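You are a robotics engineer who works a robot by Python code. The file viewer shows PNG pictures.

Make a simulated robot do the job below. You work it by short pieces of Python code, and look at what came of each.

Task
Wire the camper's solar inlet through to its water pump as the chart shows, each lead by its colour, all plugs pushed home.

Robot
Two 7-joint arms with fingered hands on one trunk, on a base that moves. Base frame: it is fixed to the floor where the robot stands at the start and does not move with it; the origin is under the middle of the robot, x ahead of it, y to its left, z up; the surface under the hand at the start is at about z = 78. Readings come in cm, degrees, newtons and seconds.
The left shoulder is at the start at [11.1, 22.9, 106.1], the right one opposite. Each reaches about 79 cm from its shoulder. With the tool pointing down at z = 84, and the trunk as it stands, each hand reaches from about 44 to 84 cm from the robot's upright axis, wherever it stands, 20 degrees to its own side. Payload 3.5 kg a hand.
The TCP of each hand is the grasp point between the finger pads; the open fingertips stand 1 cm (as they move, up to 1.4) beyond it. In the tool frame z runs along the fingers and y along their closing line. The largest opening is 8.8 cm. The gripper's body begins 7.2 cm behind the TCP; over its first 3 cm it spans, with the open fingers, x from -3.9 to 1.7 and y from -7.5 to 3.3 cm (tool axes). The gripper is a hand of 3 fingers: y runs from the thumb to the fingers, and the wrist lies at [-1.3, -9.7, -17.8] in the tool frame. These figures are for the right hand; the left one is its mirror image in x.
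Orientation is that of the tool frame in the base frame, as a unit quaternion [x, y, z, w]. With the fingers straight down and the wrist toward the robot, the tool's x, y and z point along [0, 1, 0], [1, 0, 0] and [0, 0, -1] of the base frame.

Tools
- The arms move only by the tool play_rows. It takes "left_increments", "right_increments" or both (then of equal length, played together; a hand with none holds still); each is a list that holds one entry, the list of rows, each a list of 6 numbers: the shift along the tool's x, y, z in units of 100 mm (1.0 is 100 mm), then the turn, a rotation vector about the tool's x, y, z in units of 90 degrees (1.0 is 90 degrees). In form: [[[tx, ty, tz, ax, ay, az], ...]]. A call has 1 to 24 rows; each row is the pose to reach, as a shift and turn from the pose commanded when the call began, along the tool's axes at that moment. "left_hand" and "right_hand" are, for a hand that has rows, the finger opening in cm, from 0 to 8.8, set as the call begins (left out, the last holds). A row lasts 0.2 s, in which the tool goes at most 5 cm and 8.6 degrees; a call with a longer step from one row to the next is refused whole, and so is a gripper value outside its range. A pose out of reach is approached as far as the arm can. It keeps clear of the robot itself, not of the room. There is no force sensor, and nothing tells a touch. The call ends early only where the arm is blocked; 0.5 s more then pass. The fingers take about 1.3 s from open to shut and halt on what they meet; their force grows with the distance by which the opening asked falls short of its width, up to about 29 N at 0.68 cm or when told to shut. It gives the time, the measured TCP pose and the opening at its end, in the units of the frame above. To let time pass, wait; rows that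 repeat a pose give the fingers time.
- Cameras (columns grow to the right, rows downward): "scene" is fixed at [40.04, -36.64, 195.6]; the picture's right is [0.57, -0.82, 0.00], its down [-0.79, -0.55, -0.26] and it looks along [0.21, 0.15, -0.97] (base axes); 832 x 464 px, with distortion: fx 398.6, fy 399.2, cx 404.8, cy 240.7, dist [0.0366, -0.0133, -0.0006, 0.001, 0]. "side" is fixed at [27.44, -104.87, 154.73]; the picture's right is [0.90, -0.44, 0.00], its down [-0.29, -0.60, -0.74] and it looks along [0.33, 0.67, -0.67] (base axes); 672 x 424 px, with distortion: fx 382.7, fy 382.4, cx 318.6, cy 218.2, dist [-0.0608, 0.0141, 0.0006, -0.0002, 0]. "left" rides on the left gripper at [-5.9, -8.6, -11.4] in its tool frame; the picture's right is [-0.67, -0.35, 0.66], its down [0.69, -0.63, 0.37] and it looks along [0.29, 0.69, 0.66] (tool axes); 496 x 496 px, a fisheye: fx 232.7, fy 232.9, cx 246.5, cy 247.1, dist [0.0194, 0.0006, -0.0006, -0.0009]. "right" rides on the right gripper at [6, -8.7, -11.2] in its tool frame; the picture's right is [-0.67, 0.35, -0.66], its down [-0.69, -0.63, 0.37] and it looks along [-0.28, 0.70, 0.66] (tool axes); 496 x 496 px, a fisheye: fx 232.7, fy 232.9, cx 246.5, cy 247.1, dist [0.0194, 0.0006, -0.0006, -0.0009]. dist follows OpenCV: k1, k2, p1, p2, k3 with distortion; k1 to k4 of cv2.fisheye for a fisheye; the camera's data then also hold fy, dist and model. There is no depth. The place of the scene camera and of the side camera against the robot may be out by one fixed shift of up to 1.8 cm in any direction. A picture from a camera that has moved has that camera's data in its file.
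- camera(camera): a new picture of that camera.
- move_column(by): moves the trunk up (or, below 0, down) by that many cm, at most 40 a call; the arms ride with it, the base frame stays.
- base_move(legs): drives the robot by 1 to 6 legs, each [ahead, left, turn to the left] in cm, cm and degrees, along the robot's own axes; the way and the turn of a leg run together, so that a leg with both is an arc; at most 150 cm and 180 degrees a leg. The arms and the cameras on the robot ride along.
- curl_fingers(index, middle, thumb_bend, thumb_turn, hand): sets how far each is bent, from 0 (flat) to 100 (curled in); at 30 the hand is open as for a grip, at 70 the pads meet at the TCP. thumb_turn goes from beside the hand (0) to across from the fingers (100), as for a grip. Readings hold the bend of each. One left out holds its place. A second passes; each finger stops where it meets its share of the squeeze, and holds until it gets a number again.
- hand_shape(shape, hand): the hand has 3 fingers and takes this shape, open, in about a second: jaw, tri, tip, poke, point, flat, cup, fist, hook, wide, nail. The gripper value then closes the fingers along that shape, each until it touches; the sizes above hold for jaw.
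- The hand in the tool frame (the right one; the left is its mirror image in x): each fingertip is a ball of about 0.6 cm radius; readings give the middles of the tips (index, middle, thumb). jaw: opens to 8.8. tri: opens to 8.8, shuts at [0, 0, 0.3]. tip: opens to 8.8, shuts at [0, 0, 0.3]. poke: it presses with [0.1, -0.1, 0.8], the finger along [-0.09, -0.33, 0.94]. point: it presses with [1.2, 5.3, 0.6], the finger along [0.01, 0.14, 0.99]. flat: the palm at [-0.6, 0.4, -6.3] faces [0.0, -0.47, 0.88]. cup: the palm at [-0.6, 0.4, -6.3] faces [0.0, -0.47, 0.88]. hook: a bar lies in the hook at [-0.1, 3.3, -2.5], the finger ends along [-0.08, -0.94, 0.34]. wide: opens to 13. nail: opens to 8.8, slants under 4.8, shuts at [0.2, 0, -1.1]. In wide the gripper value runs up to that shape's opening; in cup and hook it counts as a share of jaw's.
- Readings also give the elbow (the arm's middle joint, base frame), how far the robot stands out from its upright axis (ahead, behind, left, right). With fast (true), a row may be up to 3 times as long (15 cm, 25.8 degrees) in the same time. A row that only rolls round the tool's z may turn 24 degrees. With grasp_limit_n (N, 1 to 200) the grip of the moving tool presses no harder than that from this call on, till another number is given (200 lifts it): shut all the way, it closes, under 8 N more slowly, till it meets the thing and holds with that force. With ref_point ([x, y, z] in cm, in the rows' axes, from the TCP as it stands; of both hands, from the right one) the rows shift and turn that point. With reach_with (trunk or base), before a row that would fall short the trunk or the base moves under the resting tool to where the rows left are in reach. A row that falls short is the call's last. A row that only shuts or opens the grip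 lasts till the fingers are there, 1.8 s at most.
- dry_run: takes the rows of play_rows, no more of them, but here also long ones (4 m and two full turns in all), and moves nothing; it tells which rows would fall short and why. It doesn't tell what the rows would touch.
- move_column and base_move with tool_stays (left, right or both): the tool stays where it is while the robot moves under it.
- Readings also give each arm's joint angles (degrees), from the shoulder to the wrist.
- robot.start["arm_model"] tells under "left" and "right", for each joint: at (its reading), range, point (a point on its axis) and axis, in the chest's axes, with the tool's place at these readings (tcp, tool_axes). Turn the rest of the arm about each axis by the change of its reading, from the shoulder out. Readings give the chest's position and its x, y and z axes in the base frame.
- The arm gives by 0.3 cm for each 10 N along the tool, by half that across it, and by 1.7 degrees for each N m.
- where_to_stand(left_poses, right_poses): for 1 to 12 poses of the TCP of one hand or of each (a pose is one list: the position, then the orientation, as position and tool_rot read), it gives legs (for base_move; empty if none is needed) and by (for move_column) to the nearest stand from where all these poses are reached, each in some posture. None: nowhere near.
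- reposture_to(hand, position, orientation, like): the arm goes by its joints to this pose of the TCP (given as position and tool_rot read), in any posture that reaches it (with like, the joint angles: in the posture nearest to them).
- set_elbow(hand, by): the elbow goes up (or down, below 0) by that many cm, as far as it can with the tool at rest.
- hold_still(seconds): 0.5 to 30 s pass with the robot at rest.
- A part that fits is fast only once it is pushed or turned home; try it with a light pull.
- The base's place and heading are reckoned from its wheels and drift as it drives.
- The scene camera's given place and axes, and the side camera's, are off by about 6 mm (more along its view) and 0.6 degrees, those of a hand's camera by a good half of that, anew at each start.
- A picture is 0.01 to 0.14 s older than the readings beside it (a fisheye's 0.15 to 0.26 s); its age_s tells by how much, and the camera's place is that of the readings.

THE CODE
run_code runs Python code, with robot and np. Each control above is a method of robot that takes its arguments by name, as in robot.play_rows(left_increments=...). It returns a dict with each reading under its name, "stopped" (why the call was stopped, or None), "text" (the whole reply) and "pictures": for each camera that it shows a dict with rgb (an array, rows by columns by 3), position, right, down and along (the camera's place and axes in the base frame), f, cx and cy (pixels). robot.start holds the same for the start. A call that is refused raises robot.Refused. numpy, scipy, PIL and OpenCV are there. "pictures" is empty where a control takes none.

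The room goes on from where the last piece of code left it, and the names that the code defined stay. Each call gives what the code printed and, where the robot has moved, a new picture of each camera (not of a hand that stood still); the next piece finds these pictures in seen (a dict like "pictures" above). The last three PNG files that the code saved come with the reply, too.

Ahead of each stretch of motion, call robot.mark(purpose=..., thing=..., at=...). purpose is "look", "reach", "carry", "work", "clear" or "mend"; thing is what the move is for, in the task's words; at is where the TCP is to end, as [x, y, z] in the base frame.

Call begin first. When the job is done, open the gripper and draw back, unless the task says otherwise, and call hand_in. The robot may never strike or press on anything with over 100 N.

Request:
begin()

```text
The code runs in /workdir/runs/start0.
time: 0.0
left_position: [40.16, 5.51, 117.32]
left_tool_rot: [0.707, 0.708, 0.0, 0.0]
left_opening: 8.78
left_shape: jaw
left_bend: [30.0, 30.0, 30.0, 97.0]
left_fingertips: [[-0.59, 4.92, 0.17], [0.89, 4.91, 0.27], [0.05, -4.96, 0.09]]
left_joint angles: [156.9, 61.7, -80.4, 110.3, 147.1, -115.7, 121.4]
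left_elbow: [26.97, 34.68, 129.0]
right_position: [41.41, -37.85, 115.69]
right_tool_rot: [0.707, 0.707, -0.001, 0.0]
right_opening: 8.76
right_shape: jaw
right_bend: [30.0, 30.0, 30.0, 97.0]
right_fingertips: [[0.46, 4.87, 0.26], [-0.87, 4.96, 0.26], [-0.03, -5.04, 0.09]]
right_joint angles: [56.0, 142.2, -15.7, 106.9, 155.7, -80.9, 38.6]
right_elbow: [4.59, -44.58, 124.35]
trunk travel left (down, up): [-12.5, 33.0]
robot x, y, heading: [0.38, 0.02, -0.2]
stands out: [47.8, 23.8, 40.3, 51.7]
chest position: [5.87, -0.2, 103.87]
chest axes: [[0.9588, 0.0003, -0.2842], [0.0, 1.0, 0.0009], [0.2842, -0.0009, 0.9588]]
at 0 s; pictures: scene, right, left, side
```

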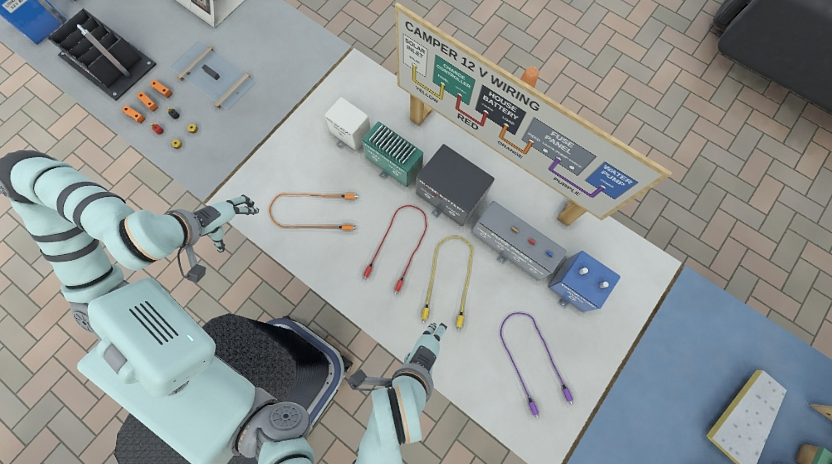

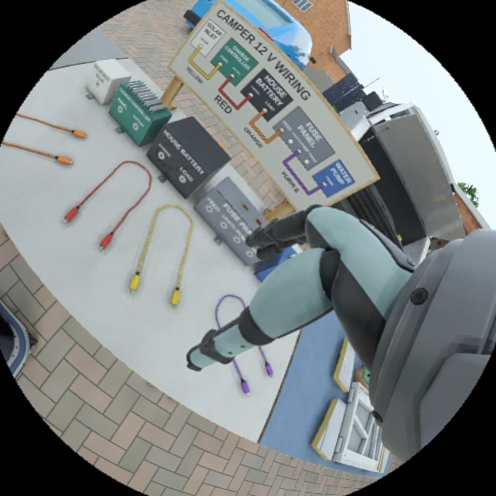

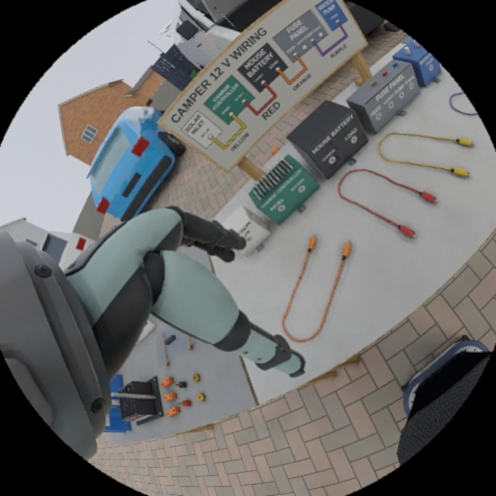

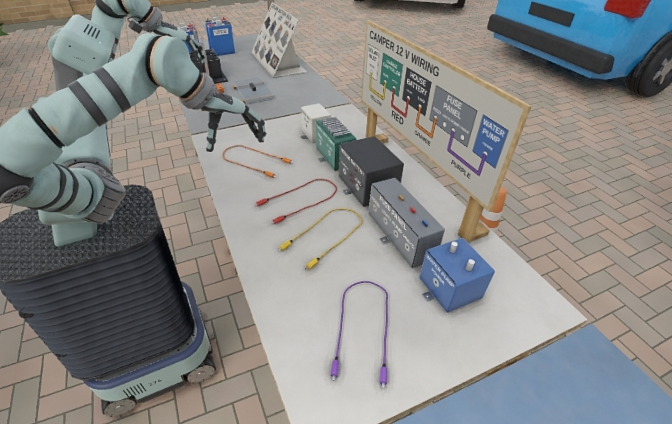

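```python
import cv2, json
from PIL import Image
S=robot.start
print(S.keys())
for k,v in S['pictures'].items():
    print(k,{a:(b if a!='rgb' else b.shape) for a,b in v.items()})
print(S['arm_model'])
def crop(p,box,s,name):
    im=Image.fromarray(p['rgb']).crop(box)
    im=im.resize((int(im.width*s),int(im.height*s)),Image.BICUBIC); im.save(name)
P=S['pictures']
crop(P['scene'],(380,0,680,230),4,'a.png')
crop(P['scene'],(250,90,640,430),3,'b.png')
crop(P['side'],(290,10,540,320),4,'c.png')
```

```text
dict_keys(['stopped', 'text', 'time', 'left_position', 'left_tool_rot', 'left_opening', 'left_shape', 'left_bend', 'left_fingertips', 'left_joint angles', 'left_elbow', 'right_position', 'right_tool_rot', 'right_opening', 'right_shape', 'right_bend', 'right_fingertips', 'right_joint angles', 'right_elbow', 'trunk travel left (down, up)', 'robot x, y, heading', 'stands out', 'chest position', 'chest axes', 'pictures', 'arm_model'])
scene {'position': array([ 40.04, -36.64, 195.6 ]), 'right': array([ 0.5724, -0.82  ,  0.    ]), 'down': array([-0.7926, -0.5533, -0.2564]), 'along': array([ 0.2102,  0.1468, -0.9666]), 'f': 398.6, 'cx': 404.8, 'cy': 240.7, 'fy': 399.2, 'dist': array([ 0.0366, -0.0133, -0.0006,  0.001 ,  0.    ]), 'model': 'radial', 'age_s': 0.081, 'rgb': (464, 832, 3)}
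right {'position': array([ 32.74, -31.88, 126.83]), 'right': array([ 0.3494, -0.6692,  0.6558]), 'down': array([-0.6296, -0.6861, -0.3646]), 'along': array([ 0.6939, -0.2855, -0.6611]), 'f': 232.7, 'cx': 246.5, 'cy': 247.1, 'fy': 232.9, 'dist': array([ 0.0194,  0.0006, -0.0006, -0.0009]), 'model': 'fisheye', 'age_s': 0.159, 'rgb': (496, 496, 3)}
left {'position': array([ 31.55,  -0.35, 128.6 ]), 'right': array([-0.3483, -0.6704, -0.6551]), 'down': array([-0.6296,  0.6852, -0.3665]), 'along': array([ 0.6945,  0.2848, -0.6607]), 'f': 232.7, 'cx': 246.5, 'cy': 247.1, 'fy': 232.9, 'dist': array([ 0.0194,  0.0006, -0.0006, -0.0009]), 'model': 'fisheye', 'age_s': 0.199, 'rgb': (496, 496, 3)}
side {'position': array([  27.44, -104.87,  154.73]), 'right': array([ 0.898 , -0.4401,  0.    ]), 'down': array([-0.2944, -0.6007, -0.7433]), 'along': array([ 0.3271,  0.6674, -0.669 ]), 'f': 382.7, 'cx': 318.6, 'cy': 218.2, 'fy': 382.4, 'dist': array([-0.0608,  0.0141,  0.0006, -0.0002,  0.    ]), 'model': 'radial', 'age_s': 0.11, 'rgb': (424, 672, 3)}
{'left': {'at': [156.89, 61.74, -80.36, 110.27, 147.09, -115.73, 121.41], 'range': [[-66.0, 170.0], [-23.0, 147.0], [-147.0, 147.0], [2.0, 144.0], [-164.0, 164.0], [-164.0, 164.0], [-172.0, 172.0]], 'point': [[3.67, 17.39, 0.04], [4.45, 23.01, 3.69], [6.95, 27.32, 11.22], [13.14, 34.84, 30.14], [14.12, 26.2, 34.2], [14.36, 6.97, 37.05], [18.79, 6.97, 33.78]], 'axis': [[0.0006, -0.9556, -0.2947], [-0.9209, -0.1154, 0.3724], [-0.2774, -0.4771, -0.8339], [0.9537, -0.0321, -0.2989], [-0.0126, 0.9892, -0.1463], [-0.8409, 0.4507, -0.2995], [-0.8053, 0.0012, 0.5929]], 'slides': [False, False, False, False, False, False, False], 'tcp': [28.74, 5.68, 22.78], 'tool_axes': [[0.0, 1.0, -0.002], [0.9581, 0.0006, 0.2864], [0.2864, -0.002, -0.9581]]}, 'right':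 {'at': [55.99, 142.24, -15.71, 106.92, 155.7, -80.92, 38.6], 'range': [[-66.0, 170.0], [-23.0, 147.0], [-147.0, 147.0], [2.0, 144.0], [-164.0, 164.0], [-164.0, 164.0], [-172.0, 172.0]], 'point': [[3.66, -17.21, 0.07], [5.31, -23.69, 0.92], [0.99, -29.89, 5.87], [-7.0, -44.21, 19.42], [-0.14, -43.79, 26.11], [15.96, -38.96, 35.88], [20.39, -38.96, 32.62]], 'axis': [[-0.0011, -0.9551, 0.2963], [-0.5571, -0.2455, -0.7933], [-0.4779, -0.6865, 0.548], [-0.503, 0.7253, 0.47], [0.828, 0.2486, 0.5025], [0.7229, -0.6768, 0.139], [0.8052, -0.0008, -0.593]], 'slides': [False, False, False, False, False, False, False], 'tcp': [30.33, -37.71, 21.61], 'tool_axes': [[0.0002, 1.0, -0.001], [0.9582, 0.0001, 0.2861], [0.2861, -0.001, -0.9582]]}}
at 0 s; pictures: a.png, b.png, c.png
```

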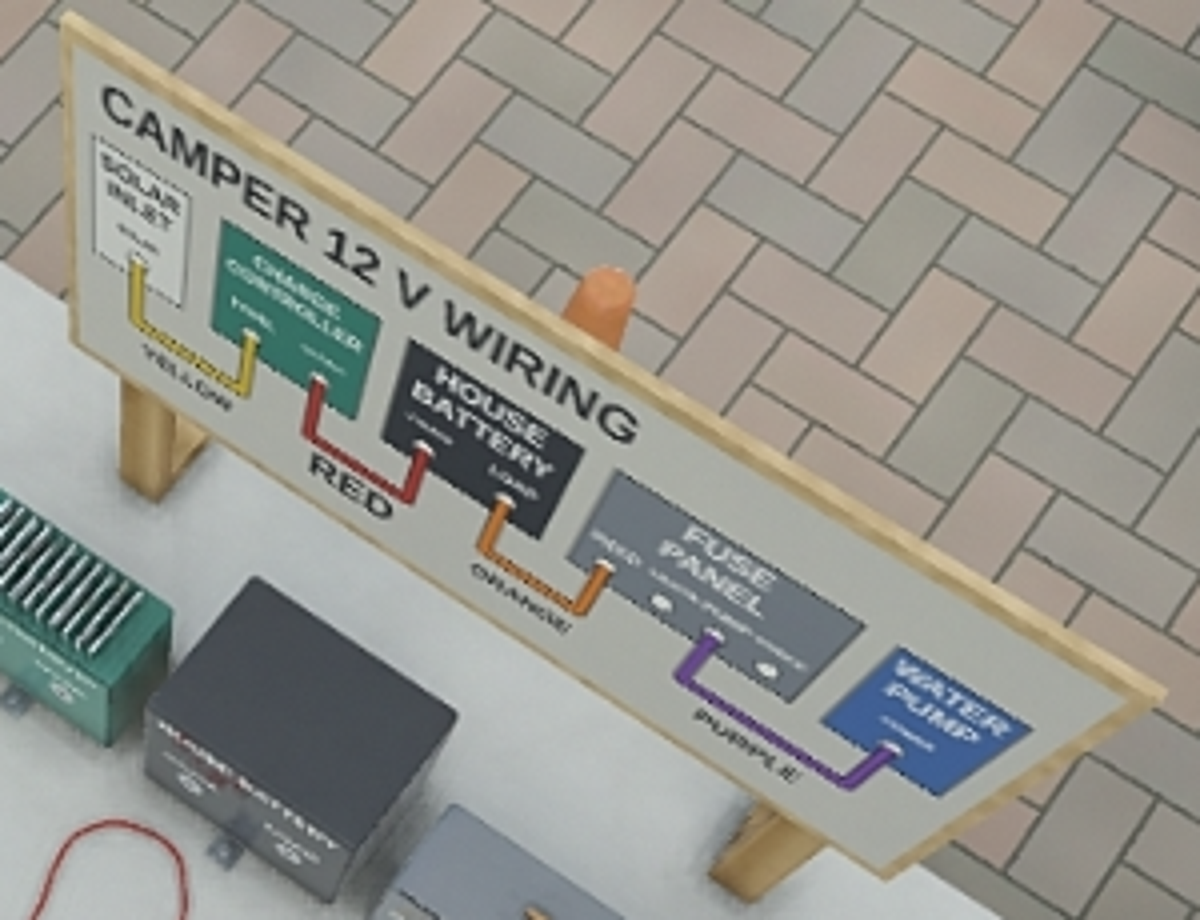

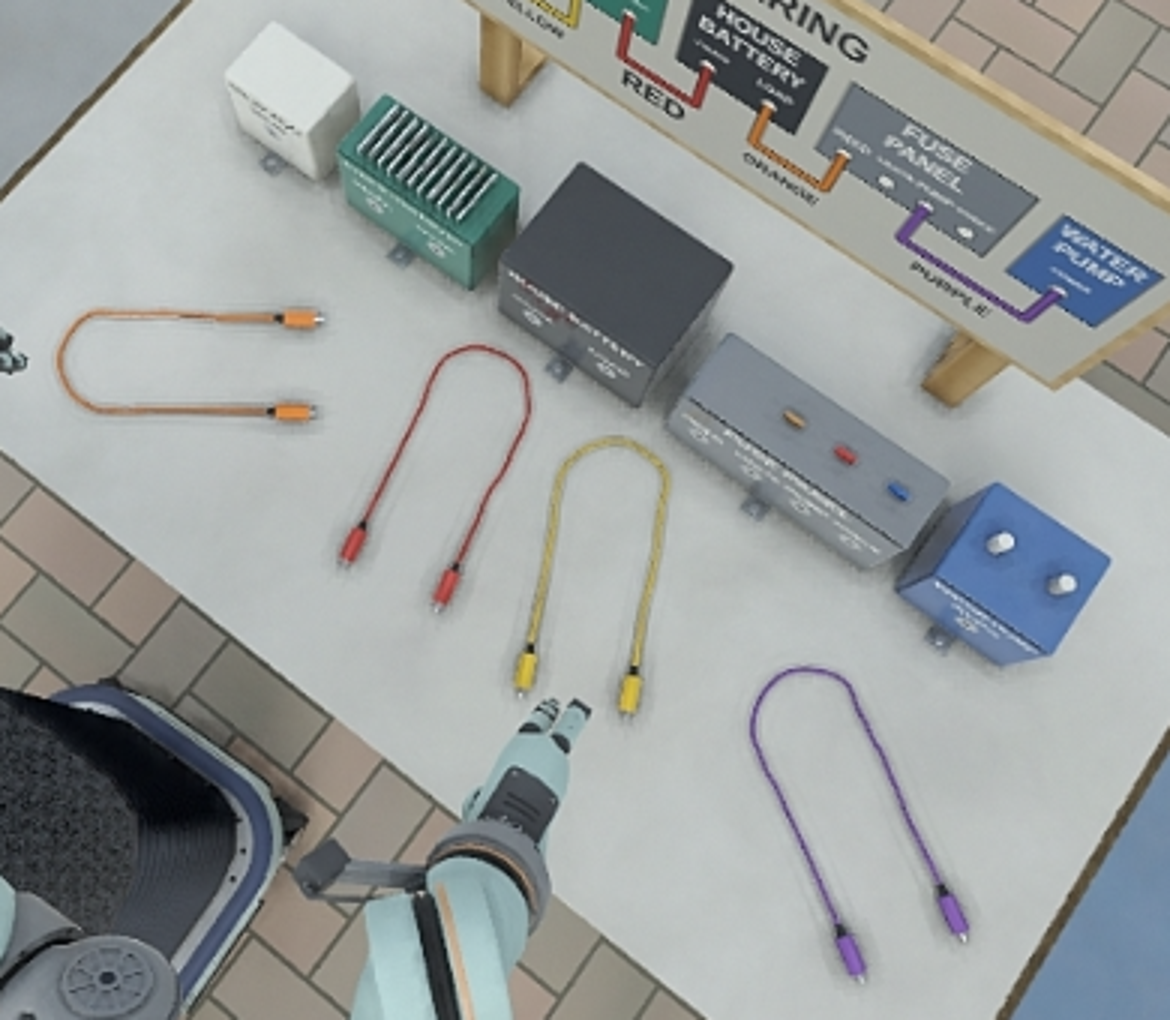

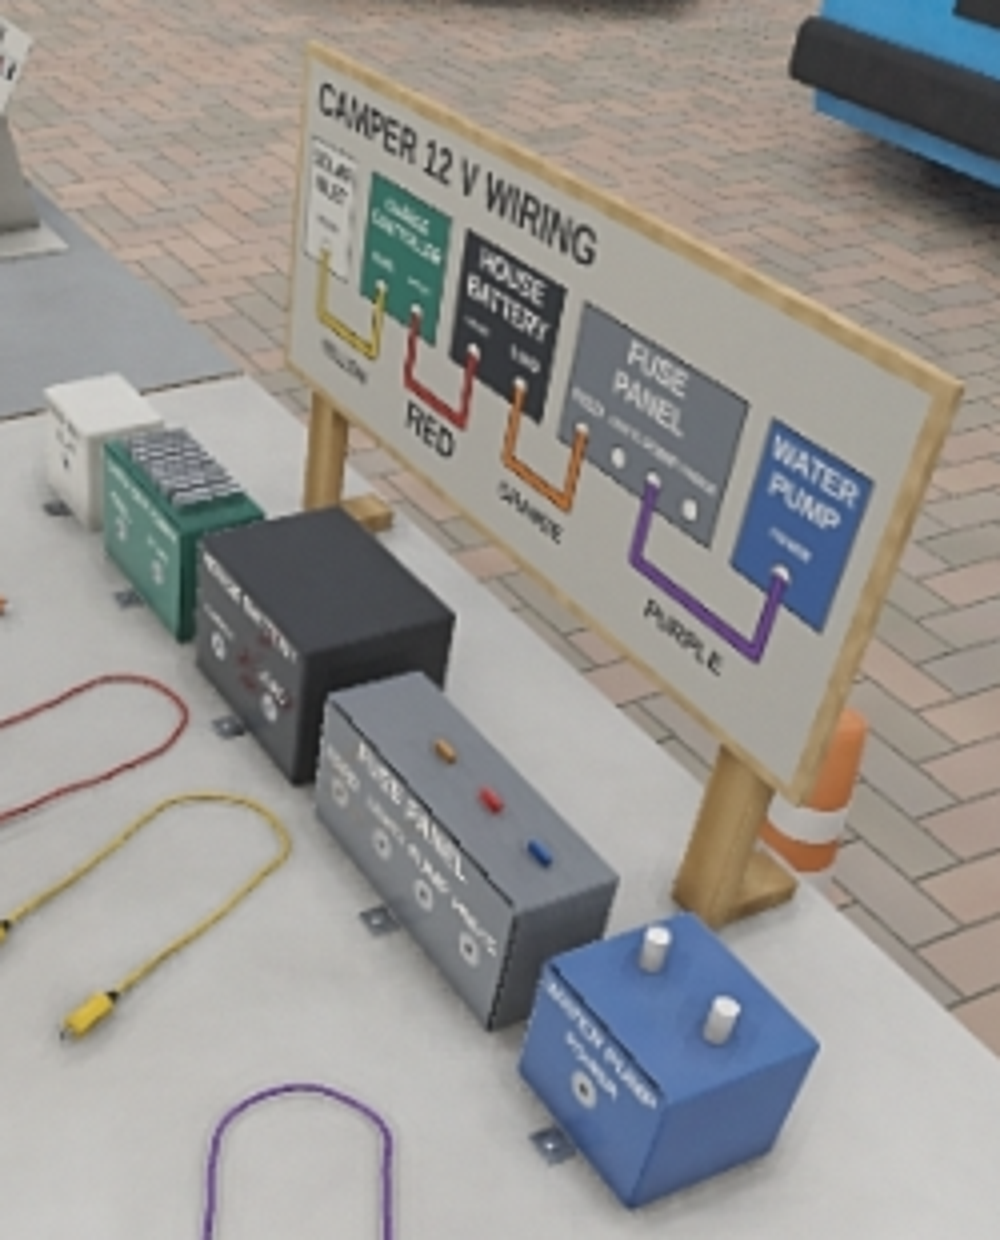

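```python
from scipy.spatial.transform import Rotation as Rot
from scipy.optimize import least_squares
from PIL import ImageDraw
np.set_printoptions(precision=2,suppress=True,linewidth=150)
def camR(p): return np.array([p['right'],p['down'],p['along']])
def Kof(p): return np.array([[p['f'],0,p['cx']],[0,p['fy'],p['cy']],[0,0,1.]])
def proj(p,X):
    X=np.atleast_2d(np.array(X,float)); c=(X-p['position'])@camR(p).T
    if p['model']=='fisheye':
        r=np.hypot(c[:,0],c[:,1]); th=np.arctan2(r,c[:,2]); k=p['dist']
        td=th*(1+k[0]*th**2+k[1]*th**4+k[2]*th**6+k[3]*th**8)
        return np.c_[p['cx']+p['f']*td*c[:,0]/np.maximum(r,1e-9),p['cy']+p['fy']*td*c[:,1]/np.maximum(r,1e-9)]
    return cv2.projectPoints(c,np.zeros(3),np.zeros(3),Kof(p),np.array(p['dist']))[0][:,0]
def ray(p,uv):
    uv=np.atleast_2d(np.array(uv,float))
    if p['model']=='fisheye':
        x=(uv[:,0]-p['cx'])/p['f']; y=(uv[:,1]-p['cy'])/p['fy']; td=np.hypot(x,y); th=td.copy(); k=p['dist']
        for i in range(20): th=td/(1+k[0]*th**2+k[1]*th**4+k[2]*th**6+k[3]*th**8)
        s=np.sin(th)/np.maximum(td,1e-9); c=np.c_[x*s,y*s,np.cos(th)]
    else:
        n=cv2.undistortPoints(uv[:,None,:],Kof(p),np.array(p['dist']))[:,0]; c=np.c_[n,np.ones(len(n))]
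    d=c@camR(p); return d/np.linalg.norm(d,axis=1)[:,None]
def onz(p,uv,z):
    d=ray(p,uv); t=(z-p['position'][2])/d[:,2]; return p['position']+d*t[:,None]
def tri(obs):
    A=np.zeros((3,3));b=np.zeros(3)
    for p,uv in obs:
        d=ray(p,uv)[0]; M=np.eye(3)-np.outer(d,d); A+=M; b+=M@p['position']
    X=np.linalg.solve(A,b)
    return X,[np.round(proj(p,X)[0]-uv,1) for p,uv in obs]
def gcrop(p,box,s,name=None,step=10,pts=None):
    im=Image.fromarray(p['rgb']).crop(box)
    im=im.resize((int(im.width*s),int(im.height*s)),Image.BICUBIC); d=ImageDraw.Draw(im)
    for u in range((box[0]//step+1)*step,box[2],step):
        x=(u-box[0]+.5)*s; d.line([(x,0),(x,8)],fill=(255,0,0)); d.text((x-8,9),str(u),fill=(255,0,0))
    for v in range((box[1]//step+1)*step,box[3],step):
        y=(v-box[1]+.5)*s; d.line([(0,y),(8,y)],fill=(255,0,0)); d.text((10,y-5),str(v),fill=(255,0,0))
    if pts is not None:
        for u,v in pts:
            x=(u-box[0]+.5)*s;y=(v-box[1]+.5)*s; d.ellipse([x-2,y-2,x+2,y+2],fill=(0,255,0))
    if name: im.save(name)
    return im
def virt(p,target,half,name=None,n=900,up=(0,0,1),pts=None):
    # virtual pinhole view at a target; half = half width in cm at the target
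    a=np.array(target,float)-p['position']; D=np.linalg.norm(a); a/=D
    r=np.cross(a,up); r/=np.linalg.norm(r); dn=np.cross(a,r); f=n/2*D/half
    u,v=np.meshgrid(np.arange(n)-n/2,np.arange(n)-n/2)
    X=p['position']+(a*f+u[...,None]*r+v[...,None]*dn).reshape(-1,3)
    m=proj(p,X).reshape(n,n,2).astype(np.float32)
    im=cv2.remap(p['rgb'],m[...,0],m[...,1],cv2.INTER_CUBIC)
    q=dict(position=p['position'],right=r,down=dn,along=a,f=f,fy=f,cx=n/2,cy=n/2,dist=np.zeros(5),model='radial',rgb=im)
    if name:
        I=Image.fromarray(im.copy()); d=ImageDraw.Draw(I)
        if pts is not None:
            for x,y in proj(q,pts): d.ellipse([x-2,y-2,x+2,y+2],fill=(0,255,0))
        I.save(name)
    return q
P0=P
virt(P['right'],(80,-25,83),28,'a.png',n=1100)
virt(P['left'],(80,0,83),28,'b.png',n=1100)
virt(P['right'],(95,-25,108),40,'c.png',n=1100)
print(onz(P['scene'],[(351,196),(348,227),(367,271),(399,286),(425,313),(460,321),(533,408),(567,395)],79))
```

```text
[[ 67.59   3.05  79.  ]
 [ 59.01  -2.24  79.  ]
 [ 51.36 -15.05  79.  ]
 [ 53.15 -25.4   79.  ]
 [ 51.06 -36.04  79.  ]
 [ 54.95 -45.52  79.  ]
 [ 46.91 -74.04  79.  ]
 [ 55.06 -79.89  79.  ]]
at 0 s; pictures: a.png, b.png, c.png
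```

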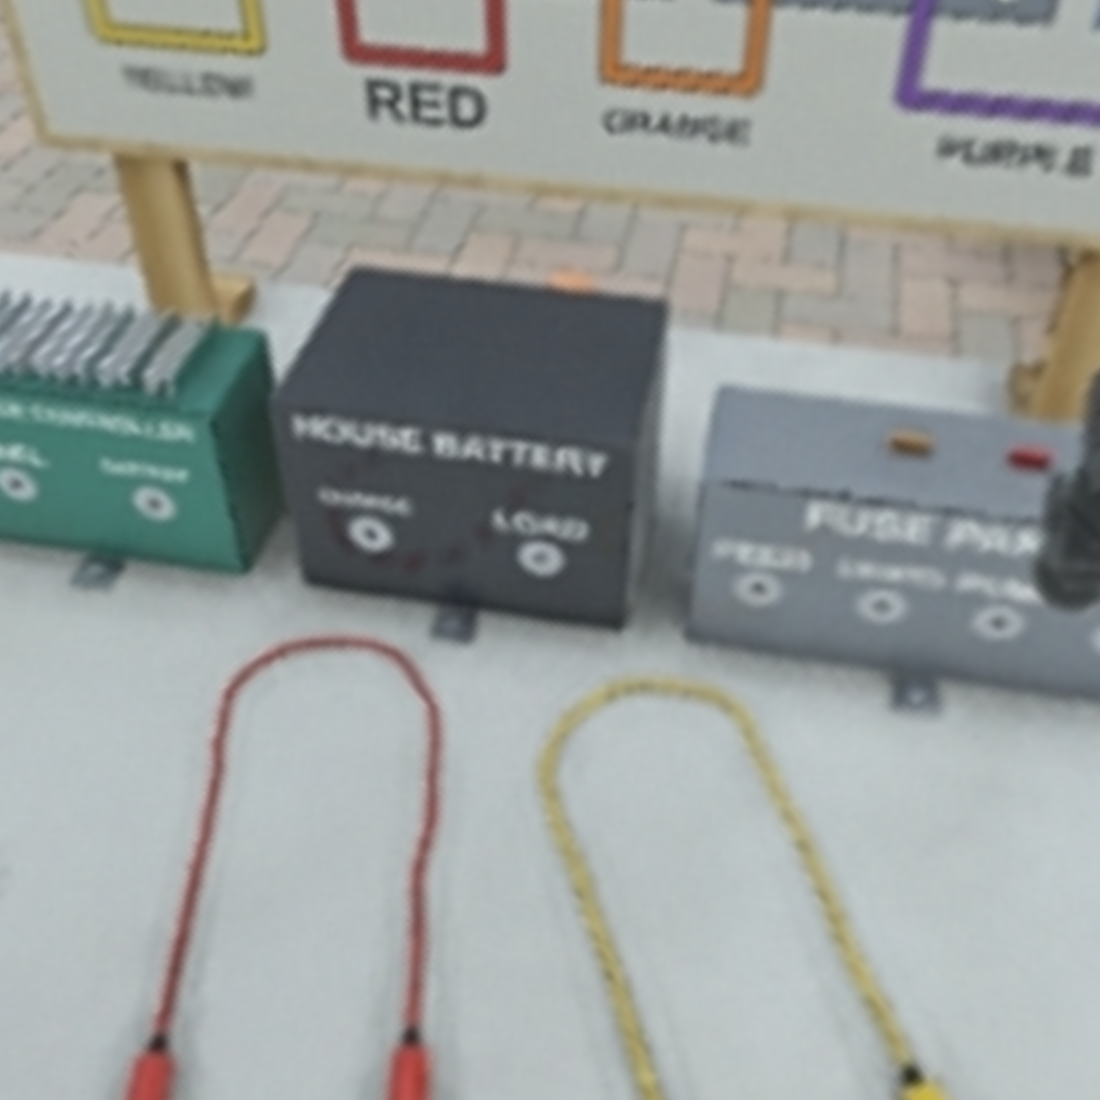

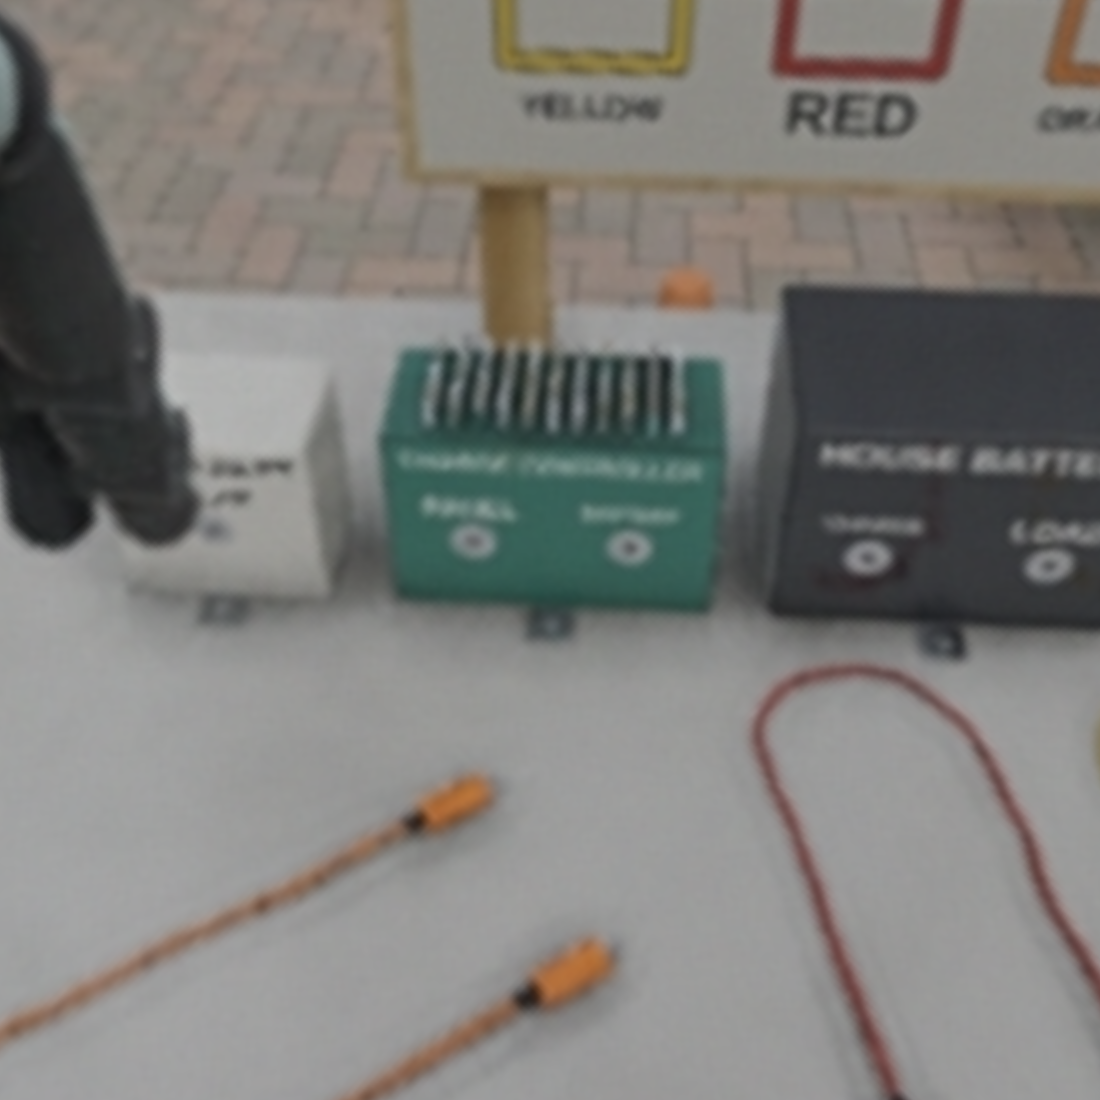

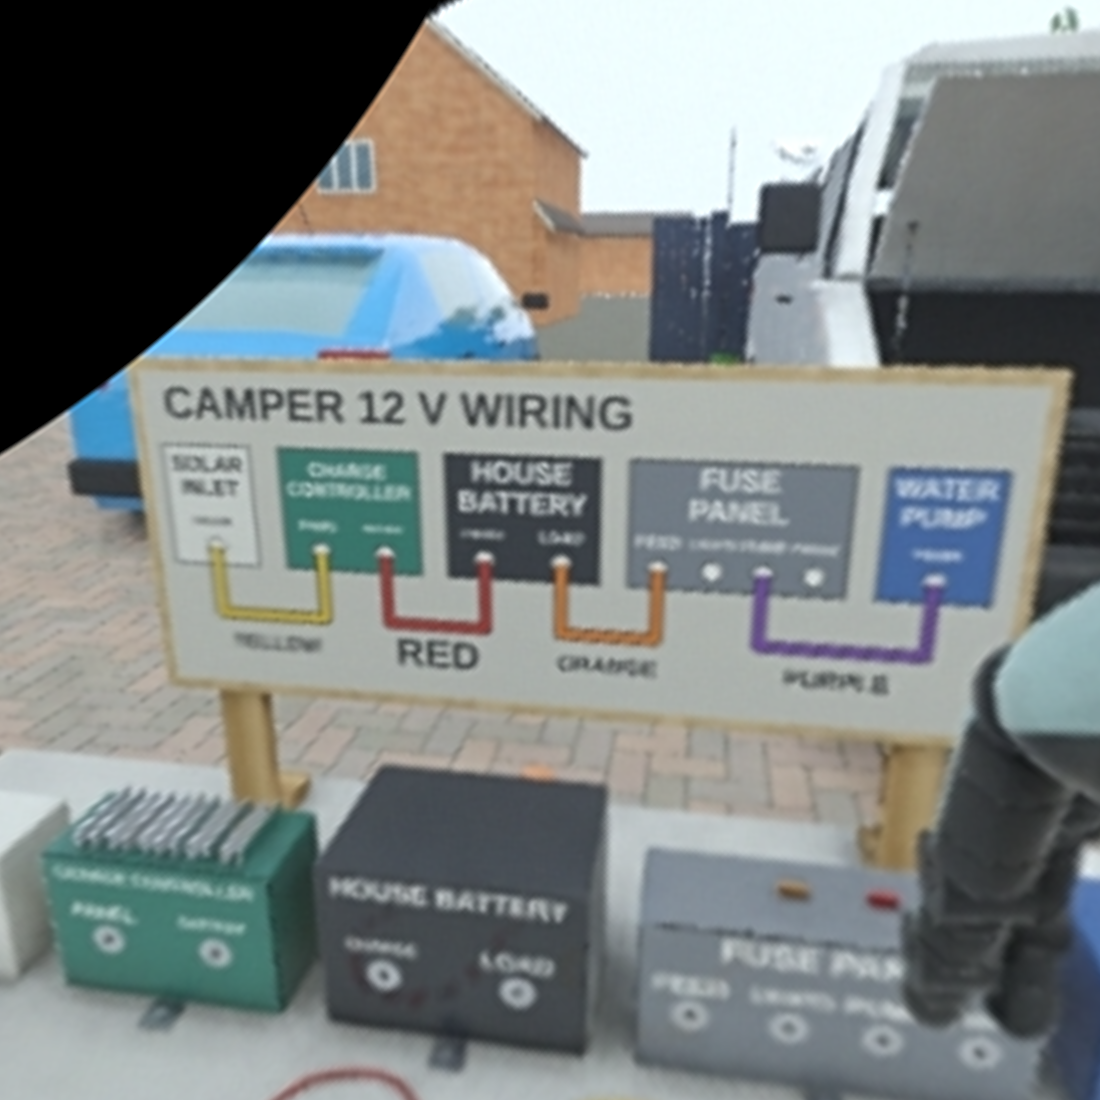

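```python
gcrop(P['scene'],(320,110,500,240),7,'a.png')
gcrop(P['scene'],(460,190,630,320),7,'b.png')
gcrop(P['side'],(295,100,465,310),6,'c.png')
```

```text
at 0 s; pictures: a.png, b.png, c.png
```

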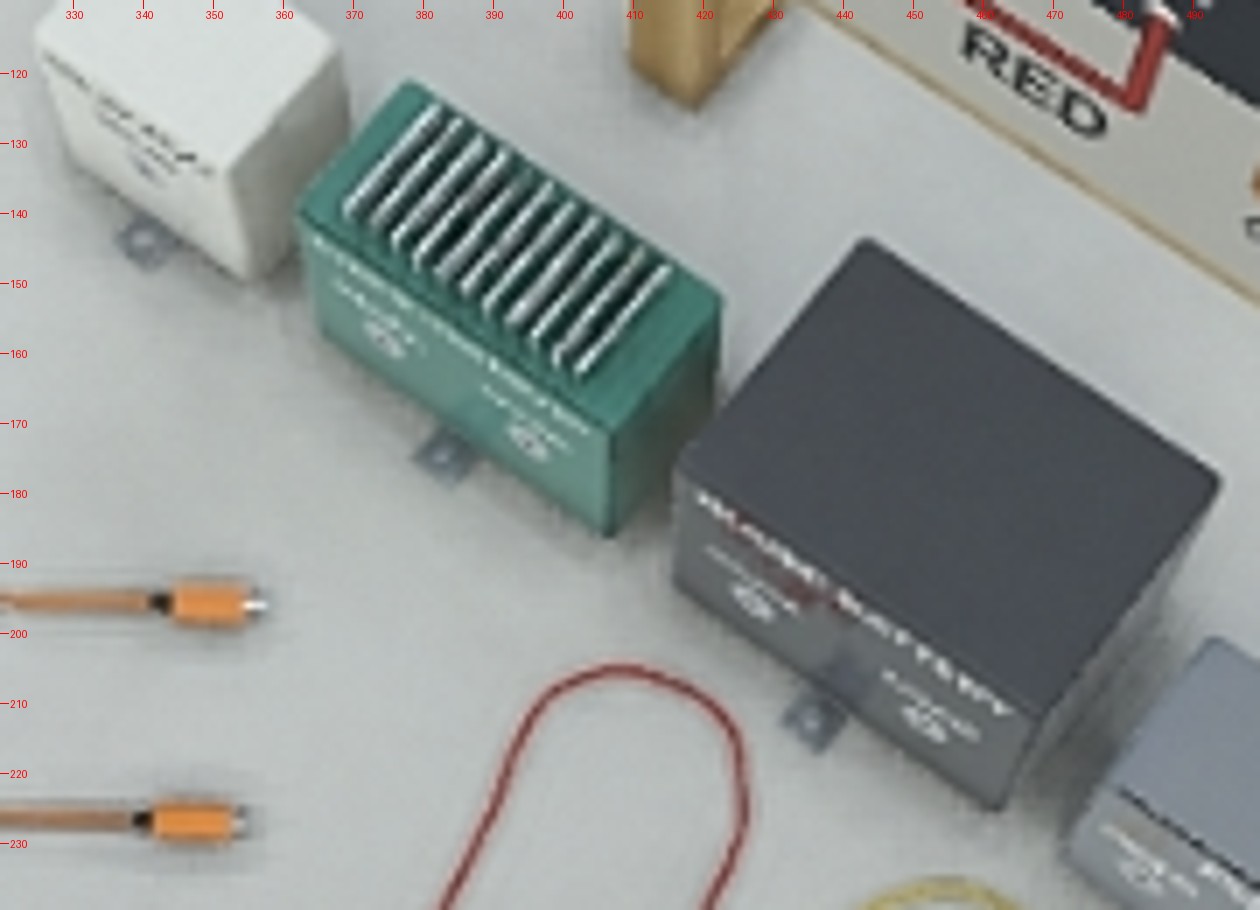

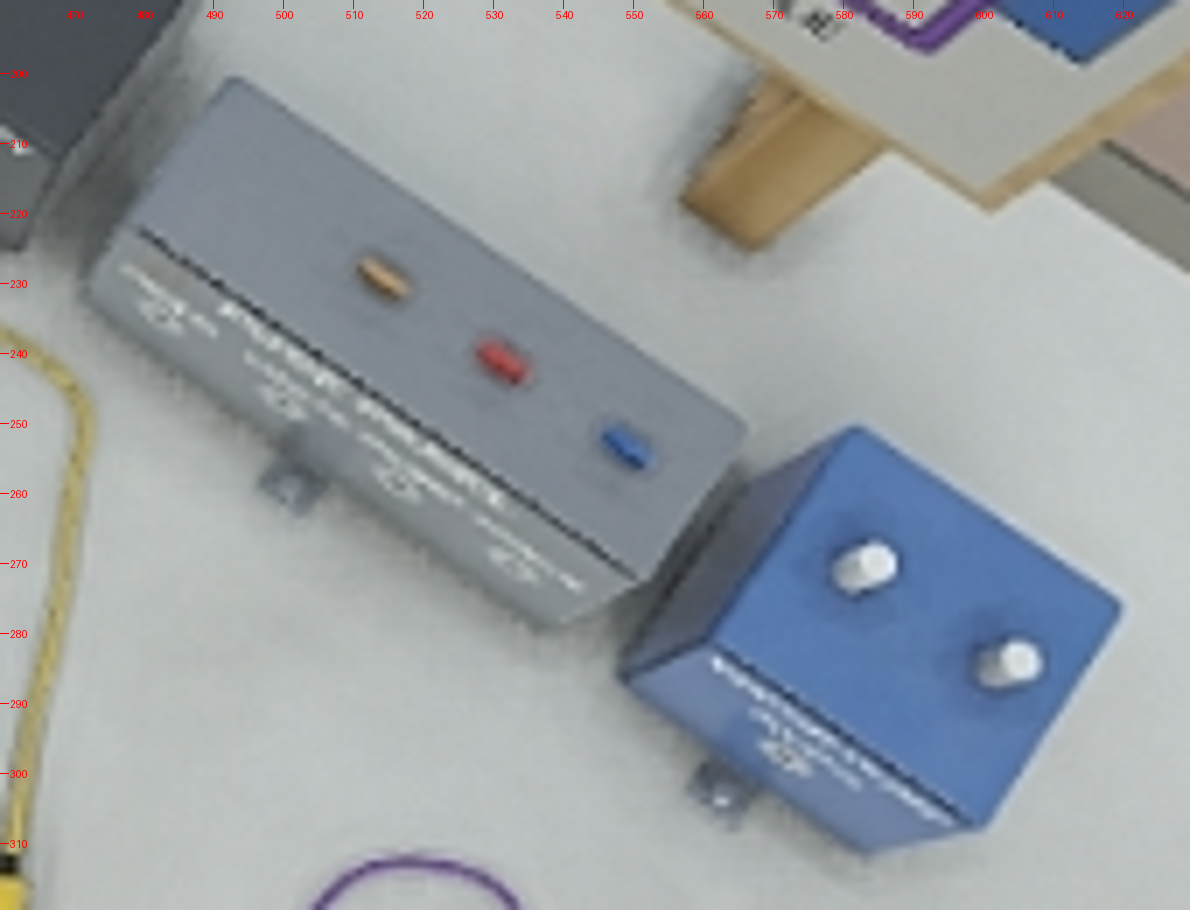

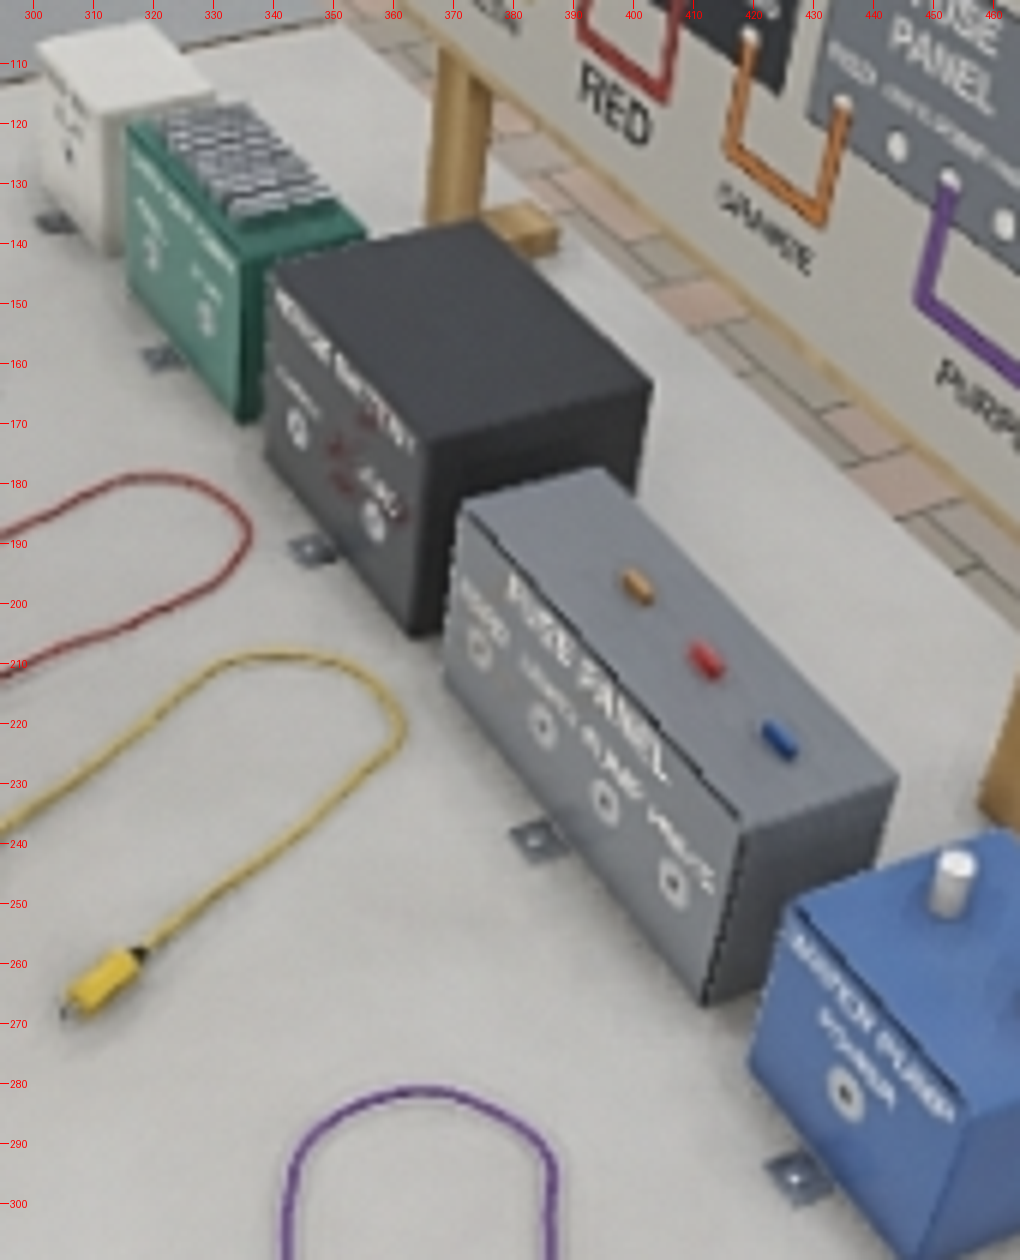

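```python
gcrop(P['right'],(80,55,260,255),6,'a.png')
gcrop(P['left'],(225,50,445,260),5,'b.png')
gcrop(P['scene'],(330,180,480,335),7,'c.png')
```

```text
at 0 s; pictures: a.png, b.png, c.png
```

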